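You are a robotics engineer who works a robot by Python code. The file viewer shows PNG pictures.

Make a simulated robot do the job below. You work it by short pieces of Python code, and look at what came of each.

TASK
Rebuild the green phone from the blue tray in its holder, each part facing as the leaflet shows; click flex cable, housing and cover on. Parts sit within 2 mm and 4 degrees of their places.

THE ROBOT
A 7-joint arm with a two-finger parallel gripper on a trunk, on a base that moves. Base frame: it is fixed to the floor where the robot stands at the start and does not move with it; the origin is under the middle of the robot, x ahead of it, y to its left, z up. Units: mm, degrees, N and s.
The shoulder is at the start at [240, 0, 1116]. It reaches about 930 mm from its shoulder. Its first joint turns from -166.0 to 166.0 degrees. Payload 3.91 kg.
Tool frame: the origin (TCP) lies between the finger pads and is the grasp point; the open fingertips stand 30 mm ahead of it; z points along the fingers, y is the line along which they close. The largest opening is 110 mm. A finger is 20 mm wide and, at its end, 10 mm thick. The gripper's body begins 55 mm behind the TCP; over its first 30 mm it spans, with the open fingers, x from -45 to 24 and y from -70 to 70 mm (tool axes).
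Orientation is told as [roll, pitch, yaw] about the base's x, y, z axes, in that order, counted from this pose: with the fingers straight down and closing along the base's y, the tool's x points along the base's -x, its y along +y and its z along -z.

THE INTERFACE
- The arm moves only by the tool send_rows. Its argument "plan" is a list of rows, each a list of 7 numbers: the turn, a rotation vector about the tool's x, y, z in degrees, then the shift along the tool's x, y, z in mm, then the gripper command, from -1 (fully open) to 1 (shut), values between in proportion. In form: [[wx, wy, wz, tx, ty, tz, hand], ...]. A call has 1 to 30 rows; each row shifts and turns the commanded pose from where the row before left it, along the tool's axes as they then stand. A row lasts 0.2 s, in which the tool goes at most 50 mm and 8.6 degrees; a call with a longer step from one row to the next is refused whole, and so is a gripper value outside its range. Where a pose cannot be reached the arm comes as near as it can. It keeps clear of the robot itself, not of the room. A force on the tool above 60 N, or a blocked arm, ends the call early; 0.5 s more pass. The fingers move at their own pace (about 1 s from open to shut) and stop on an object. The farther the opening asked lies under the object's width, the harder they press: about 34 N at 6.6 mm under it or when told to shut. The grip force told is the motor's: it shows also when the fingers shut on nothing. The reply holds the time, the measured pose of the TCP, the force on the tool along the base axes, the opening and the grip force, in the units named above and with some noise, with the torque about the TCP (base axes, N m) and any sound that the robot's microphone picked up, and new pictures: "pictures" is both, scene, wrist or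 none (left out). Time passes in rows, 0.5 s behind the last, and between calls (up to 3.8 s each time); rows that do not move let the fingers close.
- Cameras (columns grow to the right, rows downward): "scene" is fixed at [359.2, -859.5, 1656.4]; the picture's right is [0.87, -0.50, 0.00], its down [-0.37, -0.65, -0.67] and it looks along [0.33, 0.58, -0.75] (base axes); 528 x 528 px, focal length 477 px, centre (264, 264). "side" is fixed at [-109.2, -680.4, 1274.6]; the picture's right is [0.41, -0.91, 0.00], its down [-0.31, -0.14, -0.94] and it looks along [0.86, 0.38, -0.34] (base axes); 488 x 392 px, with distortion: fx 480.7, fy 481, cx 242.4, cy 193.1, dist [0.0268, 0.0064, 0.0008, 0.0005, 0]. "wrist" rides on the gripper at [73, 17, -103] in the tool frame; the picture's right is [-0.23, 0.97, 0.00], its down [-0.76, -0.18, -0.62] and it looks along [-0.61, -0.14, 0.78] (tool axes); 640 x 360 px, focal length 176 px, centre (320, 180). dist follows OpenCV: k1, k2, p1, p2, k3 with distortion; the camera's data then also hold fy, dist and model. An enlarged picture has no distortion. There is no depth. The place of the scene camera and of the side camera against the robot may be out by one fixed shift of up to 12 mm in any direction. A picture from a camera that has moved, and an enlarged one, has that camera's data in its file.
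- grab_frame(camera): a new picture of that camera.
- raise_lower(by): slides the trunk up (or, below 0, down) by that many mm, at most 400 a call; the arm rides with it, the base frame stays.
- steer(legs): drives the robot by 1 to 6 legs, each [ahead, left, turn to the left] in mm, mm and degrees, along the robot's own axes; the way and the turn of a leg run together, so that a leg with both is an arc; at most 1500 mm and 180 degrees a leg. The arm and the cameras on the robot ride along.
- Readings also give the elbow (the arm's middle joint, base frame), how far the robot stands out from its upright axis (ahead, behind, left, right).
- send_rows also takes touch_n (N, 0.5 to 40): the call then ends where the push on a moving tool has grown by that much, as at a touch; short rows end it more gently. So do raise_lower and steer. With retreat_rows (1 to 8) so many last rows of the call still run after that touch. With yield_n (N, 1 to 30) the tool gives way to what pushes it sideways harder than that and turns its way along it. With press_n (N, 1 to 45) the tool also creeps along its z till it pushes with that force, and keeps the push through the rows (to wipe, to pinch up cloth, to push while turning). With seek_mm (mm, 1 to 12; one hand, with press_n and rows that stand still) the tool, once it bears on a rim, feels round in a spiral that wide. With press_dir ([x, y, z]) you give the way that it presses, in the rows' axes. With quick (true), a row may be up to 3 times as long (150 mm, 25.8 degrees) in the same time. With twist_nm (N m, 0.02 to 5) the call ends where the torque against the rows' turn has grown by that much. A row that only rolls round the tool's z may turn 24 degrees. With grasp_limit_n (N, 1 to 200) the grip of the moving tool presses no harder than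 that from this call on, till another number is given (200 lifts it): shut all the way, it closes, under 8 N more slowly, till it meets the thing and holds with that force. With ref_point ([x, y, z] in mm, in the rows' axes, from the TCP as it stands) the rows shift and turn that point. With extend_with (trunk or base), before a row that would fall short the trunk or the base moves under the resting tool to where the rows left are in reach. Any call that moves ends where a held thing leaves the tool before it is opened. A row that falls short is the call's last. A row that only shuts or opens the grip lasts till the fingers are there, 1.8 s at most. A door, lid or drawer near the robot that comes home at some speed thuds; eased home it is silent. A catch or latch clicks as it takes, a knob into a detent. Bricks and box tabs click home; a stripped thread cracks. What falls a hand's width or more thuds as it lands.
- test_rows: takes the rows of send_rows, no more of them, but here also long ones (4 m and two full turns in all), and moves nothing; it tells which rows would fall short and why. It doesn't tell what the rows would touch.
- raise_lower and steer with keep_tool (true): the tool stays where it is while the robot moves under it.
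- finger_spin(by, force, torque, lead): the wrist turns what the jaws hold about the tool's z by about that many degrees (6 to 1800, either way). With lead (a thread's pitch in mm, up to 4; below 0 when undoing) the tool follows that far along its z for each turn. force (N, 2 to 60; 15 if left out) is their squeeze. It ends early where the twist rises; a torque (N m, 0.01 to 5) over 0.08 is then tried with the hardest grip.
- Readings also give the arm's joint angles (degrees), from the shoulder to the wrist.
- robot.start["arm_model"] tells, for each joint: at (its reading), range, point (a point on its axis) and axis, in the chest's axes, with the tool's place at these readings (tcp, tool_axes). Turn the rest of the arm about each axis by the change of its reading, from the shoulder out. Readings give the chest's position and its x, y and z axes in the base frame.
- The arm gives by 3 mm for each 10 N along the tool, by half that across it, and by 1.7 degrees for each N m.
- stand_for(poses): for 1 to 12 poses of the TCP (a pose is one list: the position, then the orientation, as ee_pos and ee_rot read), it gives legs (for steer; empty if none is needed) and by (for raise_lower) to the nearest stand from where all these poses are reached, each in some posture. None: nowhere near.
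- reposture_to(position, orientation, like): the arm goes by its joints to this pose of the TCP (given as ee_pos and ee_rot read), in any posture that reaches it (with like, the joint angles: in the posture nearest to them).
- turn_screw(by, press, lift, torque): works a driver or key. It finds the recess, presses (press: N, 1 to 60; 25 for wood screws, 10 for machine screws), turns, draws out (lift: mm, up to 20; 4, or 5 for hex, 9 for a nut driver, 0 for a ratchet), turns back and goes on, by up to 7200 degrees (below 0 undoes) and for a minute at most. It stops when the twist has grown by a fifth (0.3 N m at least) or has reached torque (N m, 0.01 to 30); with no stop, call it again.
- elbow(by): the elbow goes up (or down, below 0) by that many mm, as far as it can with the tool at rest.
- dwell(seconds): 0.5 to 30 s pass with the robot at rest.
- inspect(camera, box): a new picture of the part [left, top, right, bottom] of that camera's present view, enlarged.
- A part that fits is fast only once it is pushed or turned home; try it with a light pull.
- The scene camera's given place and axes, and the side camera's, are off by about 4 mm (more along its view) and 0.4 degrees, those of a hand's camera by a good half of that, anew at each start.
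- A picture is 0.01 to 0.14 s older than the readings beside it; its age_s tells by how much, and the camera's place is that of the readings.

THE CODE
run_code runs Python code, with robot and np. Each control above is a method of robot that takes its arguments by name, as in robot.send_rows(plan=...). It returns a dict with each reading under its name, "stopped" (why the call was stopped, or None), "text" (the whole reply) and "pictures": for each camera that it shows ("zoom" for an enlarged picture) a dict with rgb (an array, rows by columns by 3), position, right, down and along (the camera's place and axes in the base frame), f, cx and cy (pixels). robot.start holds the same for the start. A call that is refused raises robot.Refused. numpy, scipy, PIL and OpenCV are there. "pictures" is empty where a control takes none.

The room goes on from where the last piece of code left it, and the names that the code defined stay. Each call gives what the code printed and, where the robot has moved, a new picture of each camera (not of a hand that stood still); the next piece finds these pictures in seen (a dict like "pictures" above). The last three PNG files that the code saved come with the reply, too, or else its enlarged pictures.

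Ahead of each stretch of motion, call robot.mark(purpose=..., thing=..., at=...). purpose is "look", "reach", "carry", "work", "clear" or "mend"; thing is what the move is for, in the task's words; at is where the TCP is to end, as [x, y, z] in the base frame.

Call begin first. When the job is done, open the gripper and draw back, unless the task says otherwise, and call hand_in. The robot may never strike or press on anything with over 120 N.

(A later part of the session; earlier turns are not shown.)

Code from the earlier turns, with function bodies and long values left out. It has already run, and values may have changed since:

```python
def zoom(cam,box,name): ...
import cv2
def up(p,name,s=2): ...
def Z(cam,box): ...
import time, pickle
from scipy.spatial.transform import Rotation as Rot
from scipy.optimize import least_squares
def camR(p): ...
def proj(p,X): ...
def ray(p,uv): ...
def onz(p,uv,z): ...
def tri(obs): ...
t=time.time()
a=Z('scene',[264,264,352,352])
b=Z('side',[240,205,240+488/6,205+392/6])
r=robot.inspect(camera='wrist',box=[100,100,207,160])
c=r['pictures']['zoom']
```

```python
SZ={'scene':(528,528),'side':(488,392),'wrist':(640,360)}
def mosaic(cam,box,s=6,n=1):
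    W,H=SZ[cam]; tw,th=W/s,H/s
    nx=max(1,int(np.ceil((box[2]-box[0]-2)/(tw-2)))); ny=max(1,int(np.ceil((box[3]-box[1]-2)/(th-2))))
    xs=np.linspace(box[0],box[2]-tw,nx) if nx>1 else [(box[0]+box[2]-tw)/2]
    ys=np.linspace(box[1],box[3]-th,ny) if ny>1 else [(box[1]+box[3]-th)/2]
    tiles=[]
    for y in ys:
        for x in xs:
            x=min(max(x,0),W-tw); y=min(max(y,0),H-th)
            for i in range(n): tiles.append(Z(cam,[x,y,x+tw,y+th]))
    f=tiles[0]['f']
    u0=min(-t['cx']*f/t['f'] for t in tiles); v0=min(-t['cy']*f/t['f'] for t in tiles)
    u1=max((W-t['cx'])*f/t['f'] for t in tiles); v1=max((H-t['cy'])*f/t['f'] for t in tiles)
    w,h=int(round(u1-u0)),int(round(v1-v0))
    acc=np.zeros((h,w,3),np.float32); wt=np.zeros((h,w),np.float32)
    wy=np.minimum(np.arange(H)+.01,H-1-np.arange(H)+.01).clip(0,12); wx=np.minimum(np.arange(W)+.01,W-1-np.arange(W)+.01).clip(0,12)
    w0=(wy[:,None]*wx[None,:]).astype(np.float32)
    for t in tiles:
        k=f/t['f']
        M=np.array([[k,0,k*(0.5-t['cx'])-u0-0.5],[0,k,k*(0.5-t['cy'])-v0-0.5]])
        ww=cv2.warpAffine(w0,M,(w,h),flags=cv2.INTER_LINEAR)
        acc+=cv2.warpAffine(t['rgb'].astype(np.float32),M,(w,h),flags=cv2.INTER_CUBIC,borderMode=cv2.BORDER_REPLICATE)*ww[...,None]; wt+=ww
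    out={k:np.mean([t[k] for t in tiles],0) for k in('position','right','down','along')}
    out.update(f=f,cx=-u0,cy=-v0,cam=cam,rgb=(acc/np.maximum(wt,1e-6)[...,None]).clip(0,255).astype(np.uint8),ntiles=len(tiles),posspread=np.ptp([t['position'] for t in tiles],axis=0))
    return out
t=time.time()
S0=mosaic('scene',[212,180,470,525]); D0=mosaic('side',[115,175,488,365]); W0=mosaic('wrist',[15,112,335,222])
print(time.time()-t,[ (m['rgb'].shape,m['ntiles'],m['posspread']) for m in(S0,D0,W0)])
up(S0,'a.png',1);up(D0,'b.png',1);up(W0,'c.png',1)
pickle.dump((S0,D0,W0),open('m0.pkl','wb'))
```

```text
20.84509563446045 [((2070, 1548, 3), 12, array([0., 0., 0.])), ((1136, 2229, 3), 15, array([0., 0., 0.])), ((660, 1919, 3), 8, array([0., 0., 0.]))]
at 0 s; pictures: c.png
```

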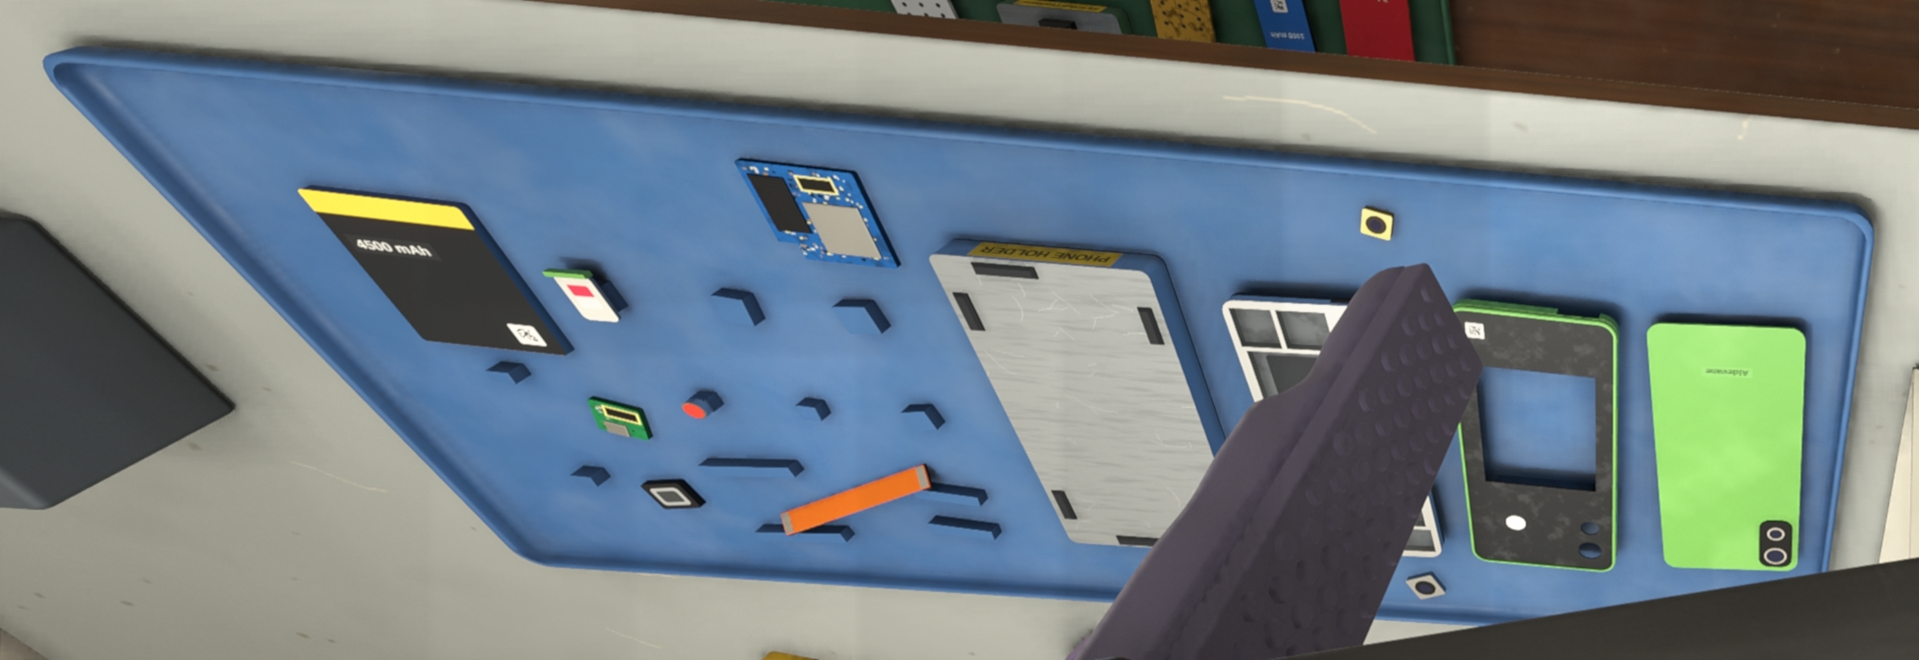

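View /workdir/runs/start0/a.png

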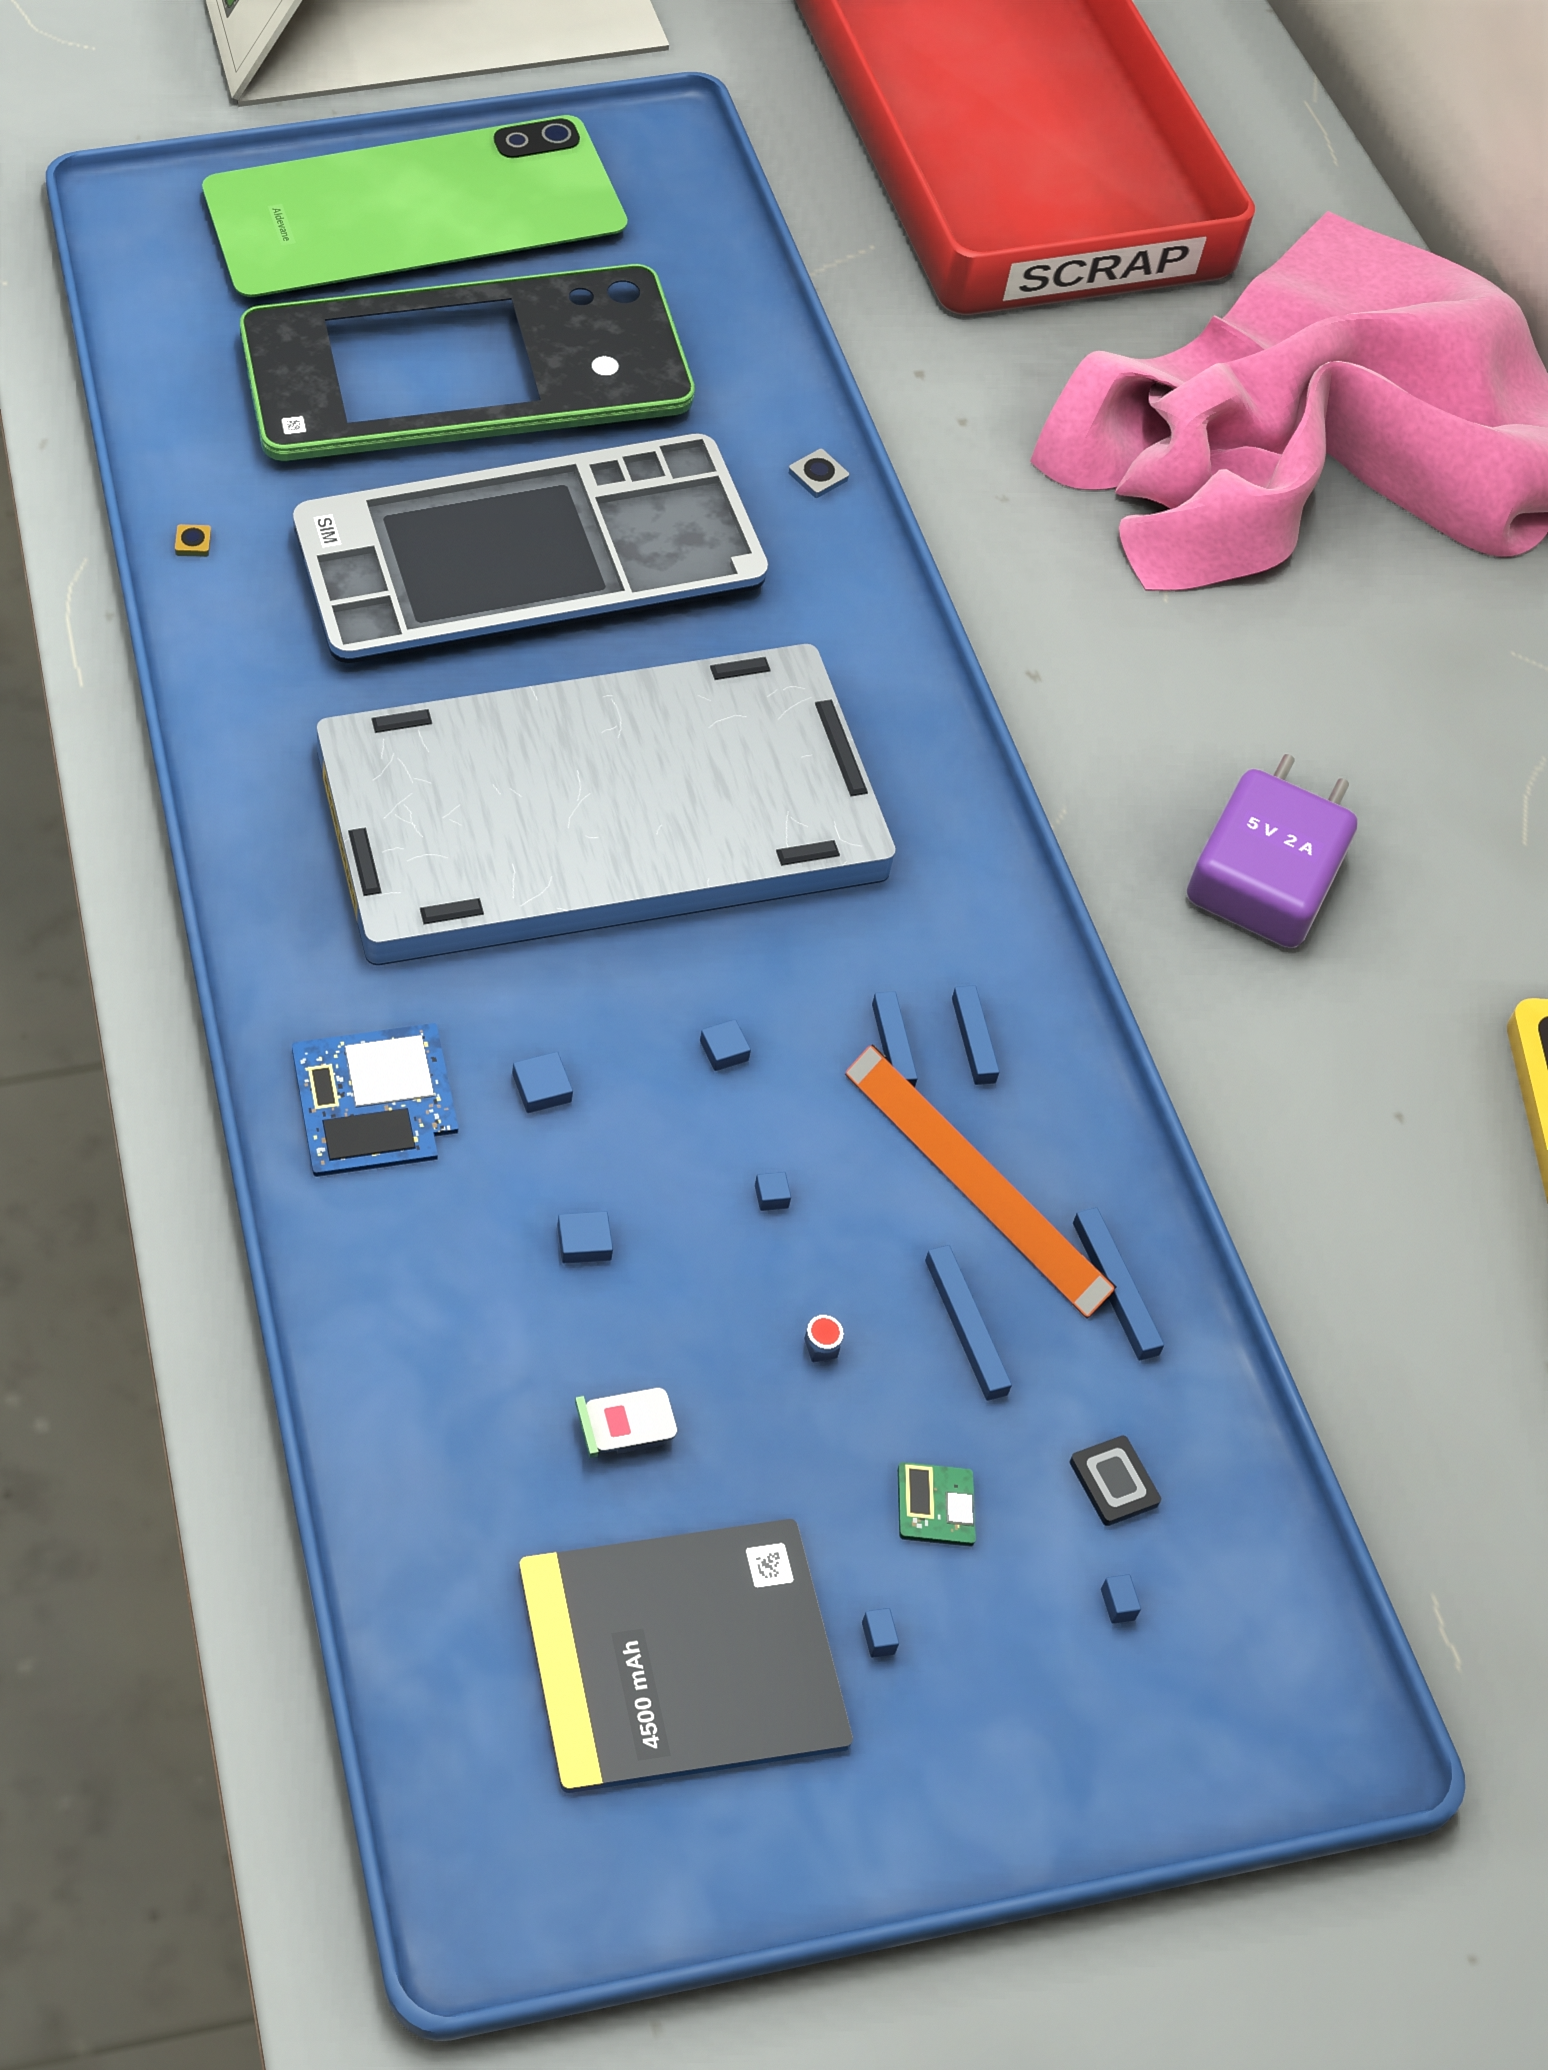

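View /workdir/runs/start0/b.png

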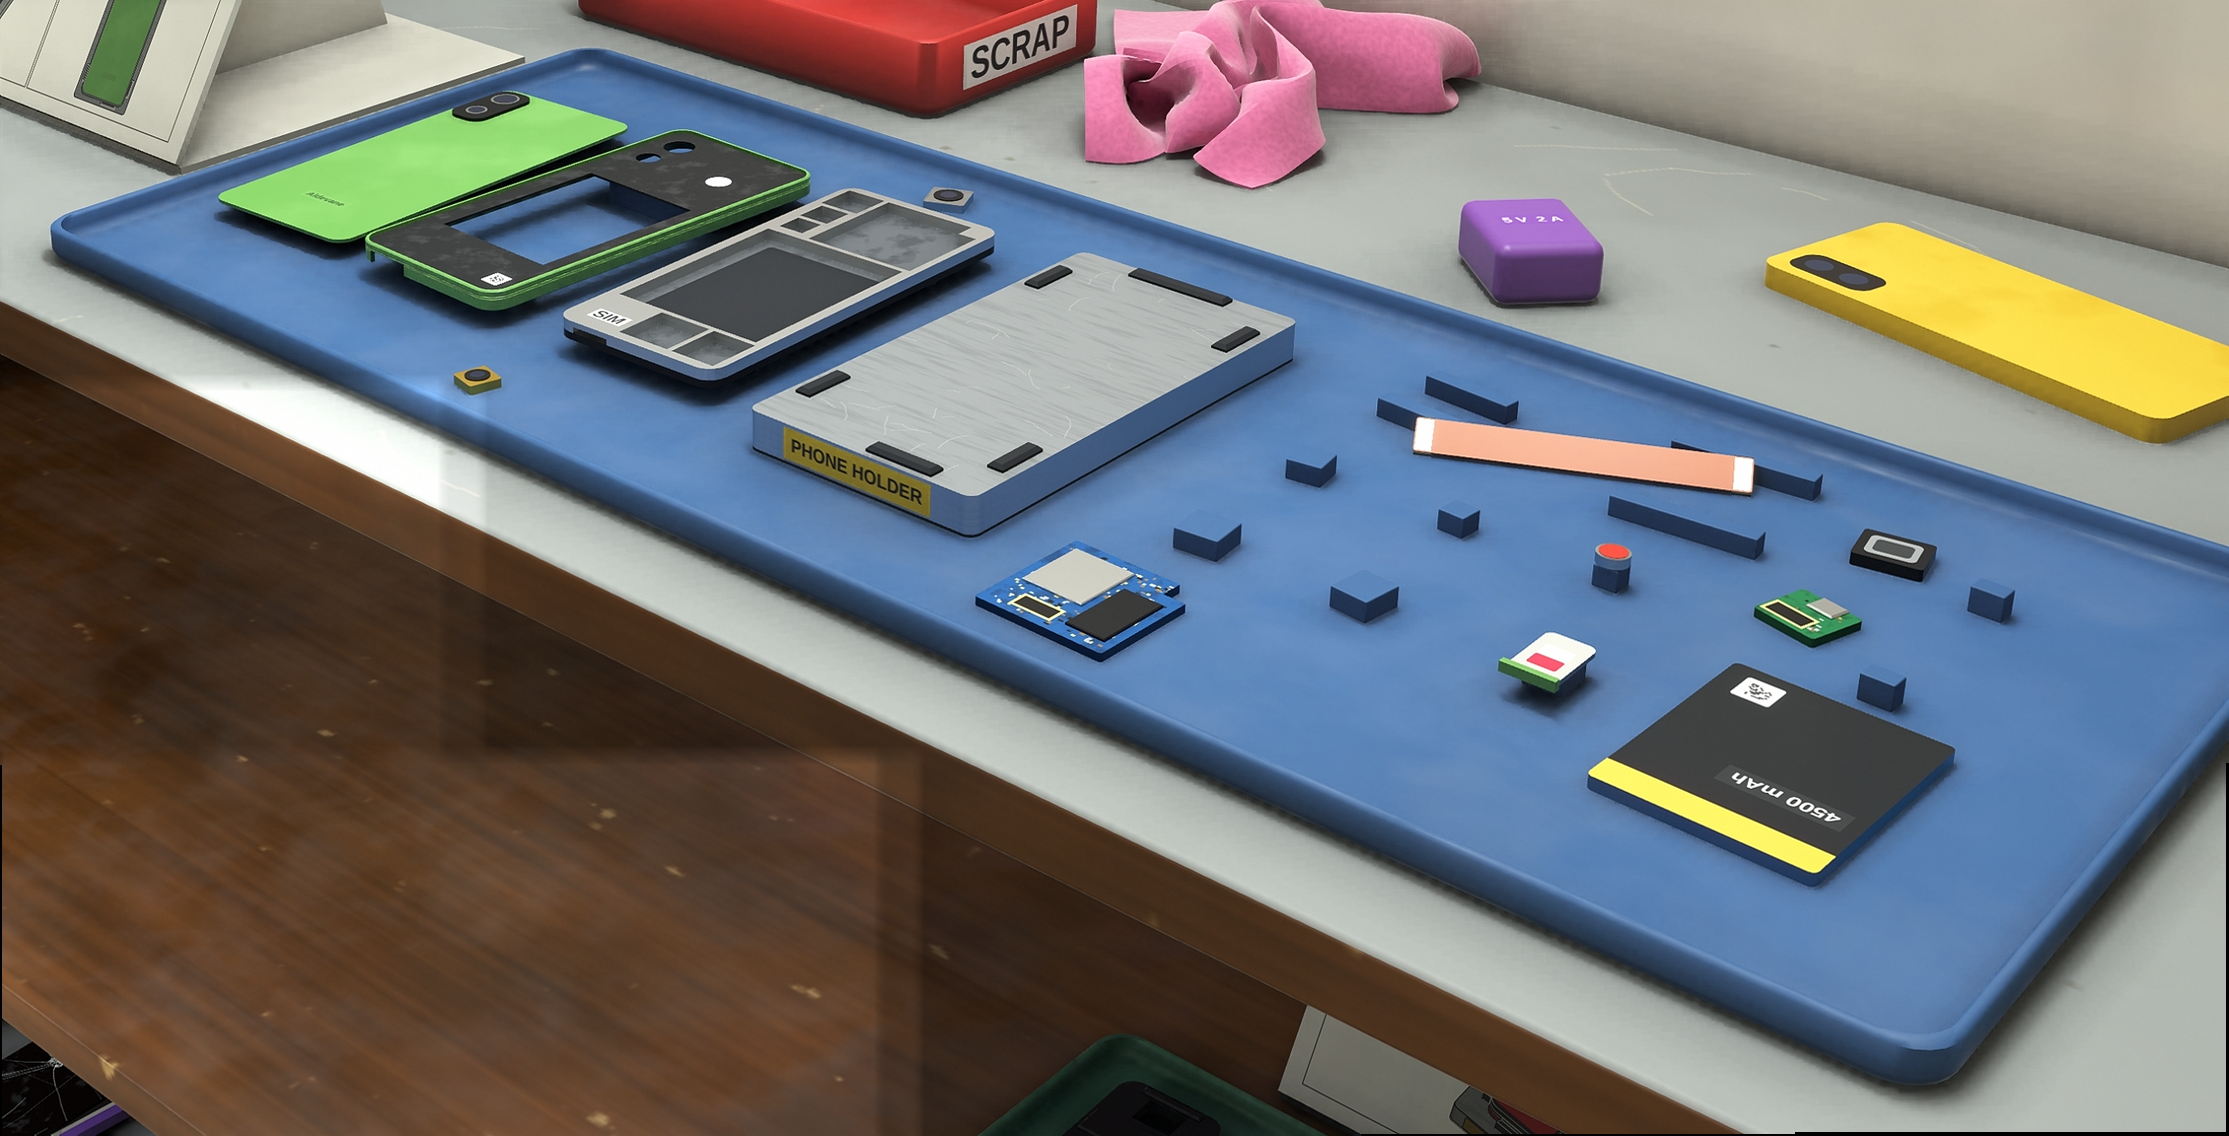

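```python
C={'dot':[(605,365.5),(718.5,181.5),(1515.5,522.5)],
'gold':[(193,537),(477.5,374.5),(1376.5,225)],
'silv':[(819,469),(948.5,195),(1425,588)],
'red':[(825,1332),(1613,551),(694,410)],
'simred':[(617,1421),(1545.5,662),(581,291)],
'bqr':[(769.5,1565),(1758,692),(526,335)],
'spk':[(1116,1478),(1893.5,548.5),(670,495)],
'gcon':[(919,1491.5),(1787,614),(620,415)],
'mcon':[(323,1087),(1036,608),(815,185)],
'l1':[(556,133),(506,99),(1775,555)],
'l2':[(517,140),(476.5,110),(1775.5,534)],
'hqr':[(293.5,425),(497,279),(1474,330)]}
np.set_printoptions(suppress=True,precision=2,linewidth=160)
for k,v in C.items():
    print(k,*tri(list(zip((S0,D0),v))),*tri(list(zip((S0,D0,W0),v))))
def crop(p,c,r,s=4):
    x0=int(c[0]-r[0]);y0=int(c[1]-r[1])
    M=np.array([[s,0,-x0*s+(s-1)/2],[0,s,-y0*s+(s-1)/2]],float)
    im=cv2.warpAffine(p['rgb'],M,(int(2*r[0]*s),int(2*r[1]*s)),flags=cv2.INTER_CUBIC)
    q=dict(p);q.update(rgb=im,f=p['f']*s,cx=(p['cx']-x0)*s,cy=(p['cy']-y0)*s);return q
up(crop(D0,(1590,460),(250,110),3),'a.png',1);up(crop(S0,(990,1190),(190,220),3),'b.png',1);up(crop(W0,(850,490),(170,70),4),'c.png',1)
```

```text
dot [ 842.17 -239.63  868.61] [2.37 2.37] [ 837.31 -240.26  866.75] [5.28 4.84 8.5 ]
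gold [ 666.14 -230.9   859.13] [2.3 2.3] [ 661.71 -230.57  857.73] [5.29 4.32 8.04]
silv [ 887.72 -318.28  859.29] [2.3 2.3] [ 883.   -318.77  857.22] [5.14 4.92 8.52]
red [ 677.83 -603.73  868.34] [2.01 2.01] [ 675.33 -602.4   864.28] [4.22 5.45 8.24]
simred [ 610.31 -595.73  865.97] [1.65 1.65] [ 607.98 -594.16  861.95] [3.83 5.19 7.8 ]
bqr [ 625.38 -650.35  861.64] [1.76 1.76] [ 622.97 -648.99  857.65] [3.94 5.22 7.88]
spk [ 726.07 -678.67  861.82] [2.15 2.15] [ 723.65 -677.54  857.36] [4.41 5.8  8.74]
gcon [ 675.4  -653.52  860.2 ] [2.13 2.13] [ 672.74 -652.42  856.58] [4.23 5.18 7.87]
mcon [ 593.09 -455.29  859.06] [1.94 1.94] [ 589.76 -454.    856.61] [4.44 4.51 7.55]
l1 [ 902.56 -112.19  864.79] [2.45 2.45] [ 897.36 -113.41  862.9 ] [5.44 5.05 8.86]
l2 [ 886.3  -107.14  864.3 ] [2.61 2.61] [ 880.94 -108.68  862.88] [5.42 4.86 8.4 ]
hqr [ 722.12 -207.67  868.59] [2.2 2.2] [ 717.29 -207.92  867.21] [5.37 4.35 8.26]
at 0 s; pictures: a.png, b.png, c.png
```

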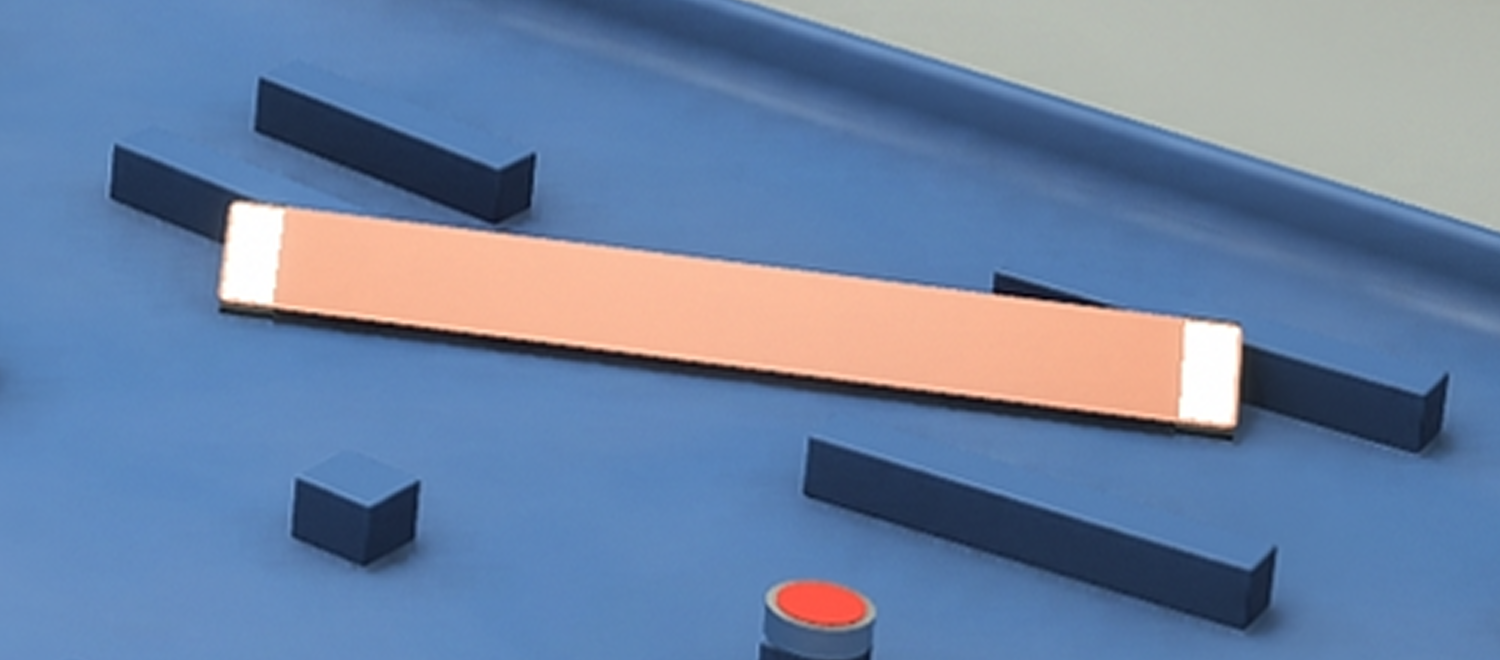

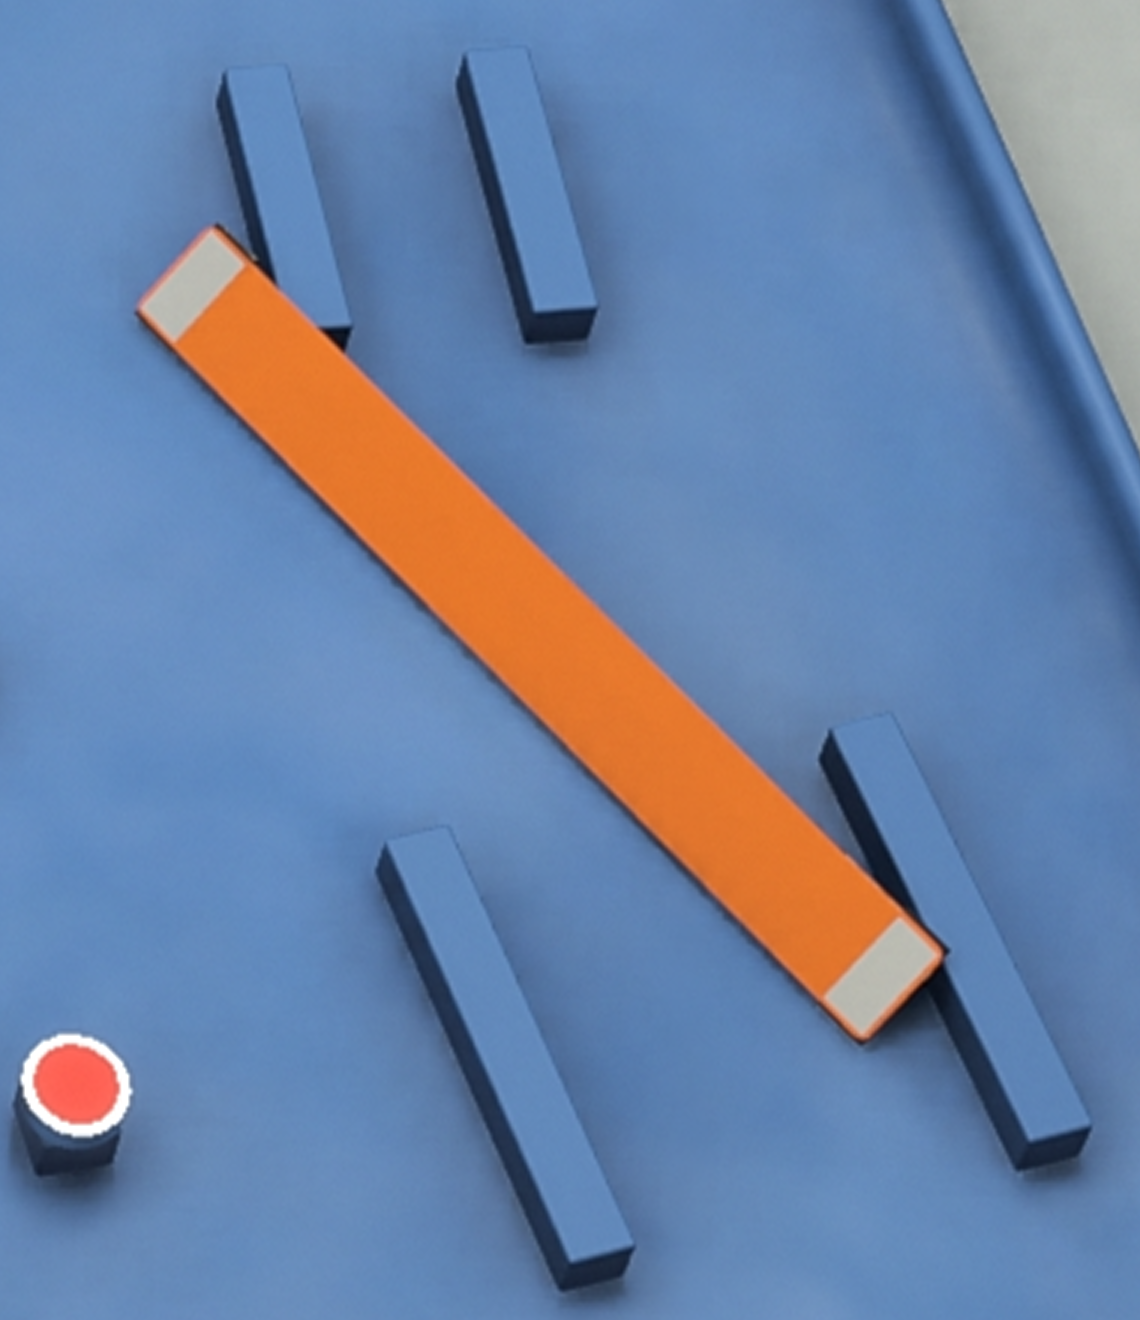

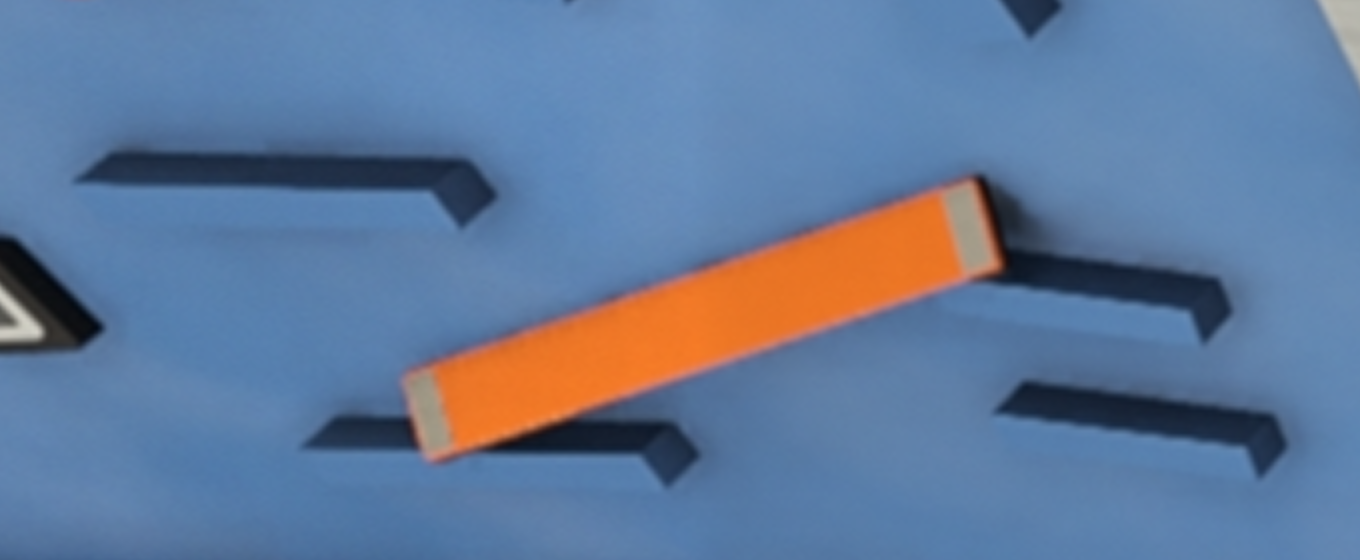

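```python
def adj(p,d):
    q=dict(p);R=camR(p)@Rot.from_rotvec(np.radians(d[3:6])).as_matrix().T
    q.update(position=p['position']+d[:3],right=R[0],down=R[1],along=R[2]);return q
def bundle(C,levels=[],sig=0.5):
    keys=list(C); cams=(S0,D0,W0)
    X0=np.array([tri([(c,u) for c,u in zip(cams,C[k]) if u is not None])[0] for k in keys])
    def res(x):
        sh=x[18:21];X=x[21:].reshape(-1,3);r=[]
        for i,c in enumerate(cams):
            d=x[6*i:6*i+6].copy()
            r+=list(d[:3]/(3 if i<2 else 1.5))+list(d[3:]/(0.3 if i<2 else .15))
            if i<2:d[:3]+=sh
            q=adj(c,d);P=proj(q,X)
            for j,k in enumerate(keys):
                if C[k][i] is not None:r+=list((P[j]-C[k][i])/sig)
        r+=list(sh/6)
        for L in levels:
            z=np.array([X[keys.index(k),2] for k in L]);r+=list((z-z.mean())/0.1)
        return np.array(r)
    s=least_squares(res,np.r_[np.zeros(21),X0.ravel()],loss='soft_l1')
    x=s.x;out=[]
    for i,c in enumerate(cams):
        d=x[6*i:6*i+6].copy()
        if i<2:d[:3]+=x[18:21]
        out.append(d)
    return out,dict(zip(keys,x[21:].reshape(-1,3))),s
ds,X,s=bundle(C,[['dot','hqr']])
print(np.array(ds),s.x[18:21],s.cost)
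S,D,W=[adj(c,d) for c,d in zip((S0,D0,W0),ds)]
for k in X: print(k,X[k],[np.round(proj(c,X[k])-u,1) for c,u in zip((S,D,W),C[k])])
def ortho(p,c,z,size,res=0.1,yaw=0):
    # picture right = -v axis (robot's right), up = u axis (yaw direction)
    w,h=int(size[0]/res),int(size[1]/res)
    a=np.radians(yaw);eu=np.array([np.cos(a),np.sin(a),0]);ev=np.array([-np.sin(a),np.cos(a),0])
    o=np.array([c[0],c[1],z],float)+ev*(w/2-.5)*res+eu*(h/2-.5)*res
    K=np.array([[p['f'],0,p['cx']-.5],[0,p['f'],p['cy']-.5],[0,0,1]])
    Hm=K@camR(p)@np.stack([-ev*res,-eu*res,o-p['position']],1)
    return cv2.warpPerspective(p['rgb'],Hm,(w,h),flags=cv2.INTER_CUBIC|cv2.WARP_INVERSE_MAP)
up(np.vstack([ortho(c,(720,-410),855,(800,320),0.5,-20) for c in (S,D,W)]),'a.png',1)
```

```text
[[-1.02  3.56 -8.42  0.16  0.35  0.3 ]
 [-4.37  2.86 -8.    0.08  0.08 -0.04]
 [ 0.13 -0.16  0.3  -0.09 -0.06 -0.03]] [-2.3   2.88 -7.61] 16.635039159564496
dot [ 829.21 -238.66  864.62] [array([-0.,  0.]), array([ 0.1, -0. ]), array([ 0.1, -0.1])]
gold [ 655.3  -229.5   854.92] [array([ 0. , -0.4]), array([-0. ,  0.5]), array([-0.2,  0.2])]
silv [ 874.43 -316.6   855.22] [array([0.1, 0.2]), array([-0. , -0.4]), array([ 0.1, -0.3])]
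red [ 669.   -599.34  861.92] [array([ 0.1, -0.2]), array([-0.1,  0.6]), array([-0.3,  0.4])]
simred [ 602.02 -591.4   859.57] [array([0.7, 0.2]), array([-1.,  0.]), array([-0.2, -0.1])]
bqr [ 616.93 -645.85  855.33] [array([0. , 0.4]), array([-0.2, -0.3]), array([ 0.1, -0.1])]
spk [ 717.14 -673.82  855.16] [array([-0.1, -0.3]), array([0.1, 0.6]), array([-0.2,  1.2])]
gcon [ 666.39 -649.11  854.22] [array([-0.3, -0.1]), array([ 1.4, -0.3]), array([ 0.4, -0.5])]
mcon [ 583.71 -452.22  854.06] [array([-0.3,  0. ]), array([ 0.6, -0.3]), array([ 0.3, -0.4])]
l1 [ 888.02 -112.72  861.4 ] [array([0.1, 0.2]), array([-0.4,  0.1]), array([-0.1,  0.5])]
l2 [ 871.81 -107.98  861.21] [array([-0.1, -0.2]), array([ 0.4, -0.1]), array([ 0.1, -0.5])]
hqr [ 710.46 -206.77  864.61] [array([0. , 0.1]), array([-0.2, -0. ]), array([-0.1,  0.2])]
at 0 s; pictures: a.png
```

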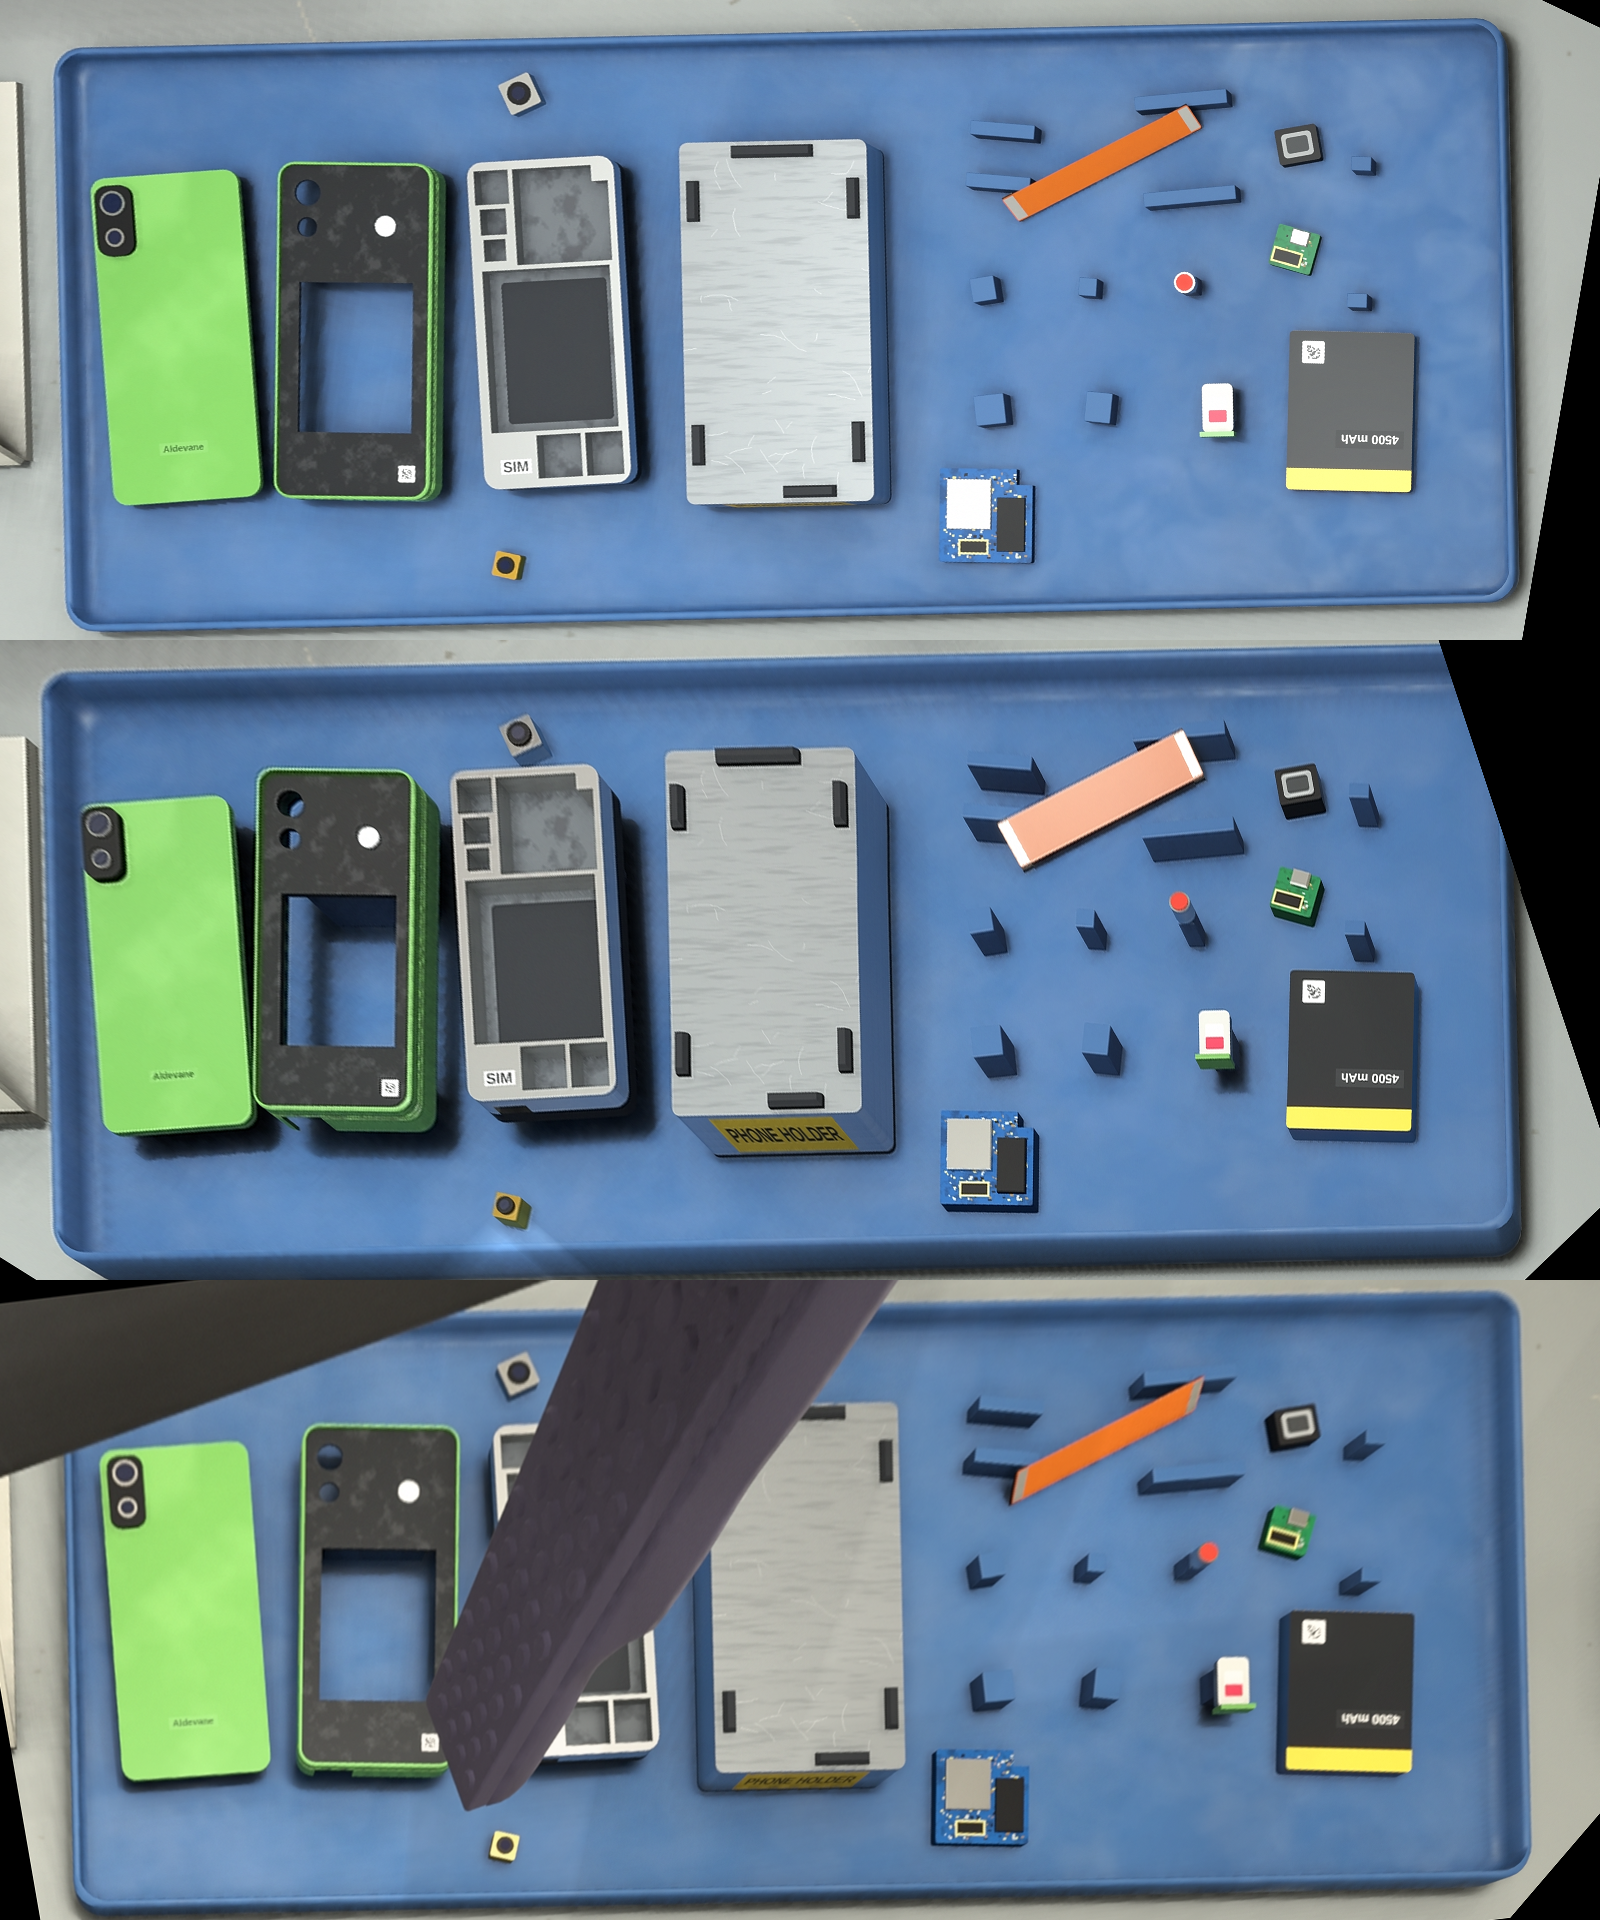

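```python
FS0=mosaic('scene',[100,62,188,150]); FD0=mosaic('side',[10,20,100,112]); FW0=mosaic('wrist',[170,110,510,260],s=4)
up(FS0,'a.png',2);up(FD0,'b.png',2);up(FW0,'c.png',1)
```

```text
at 0 s; pictures: a.png, b.png, c.png
```

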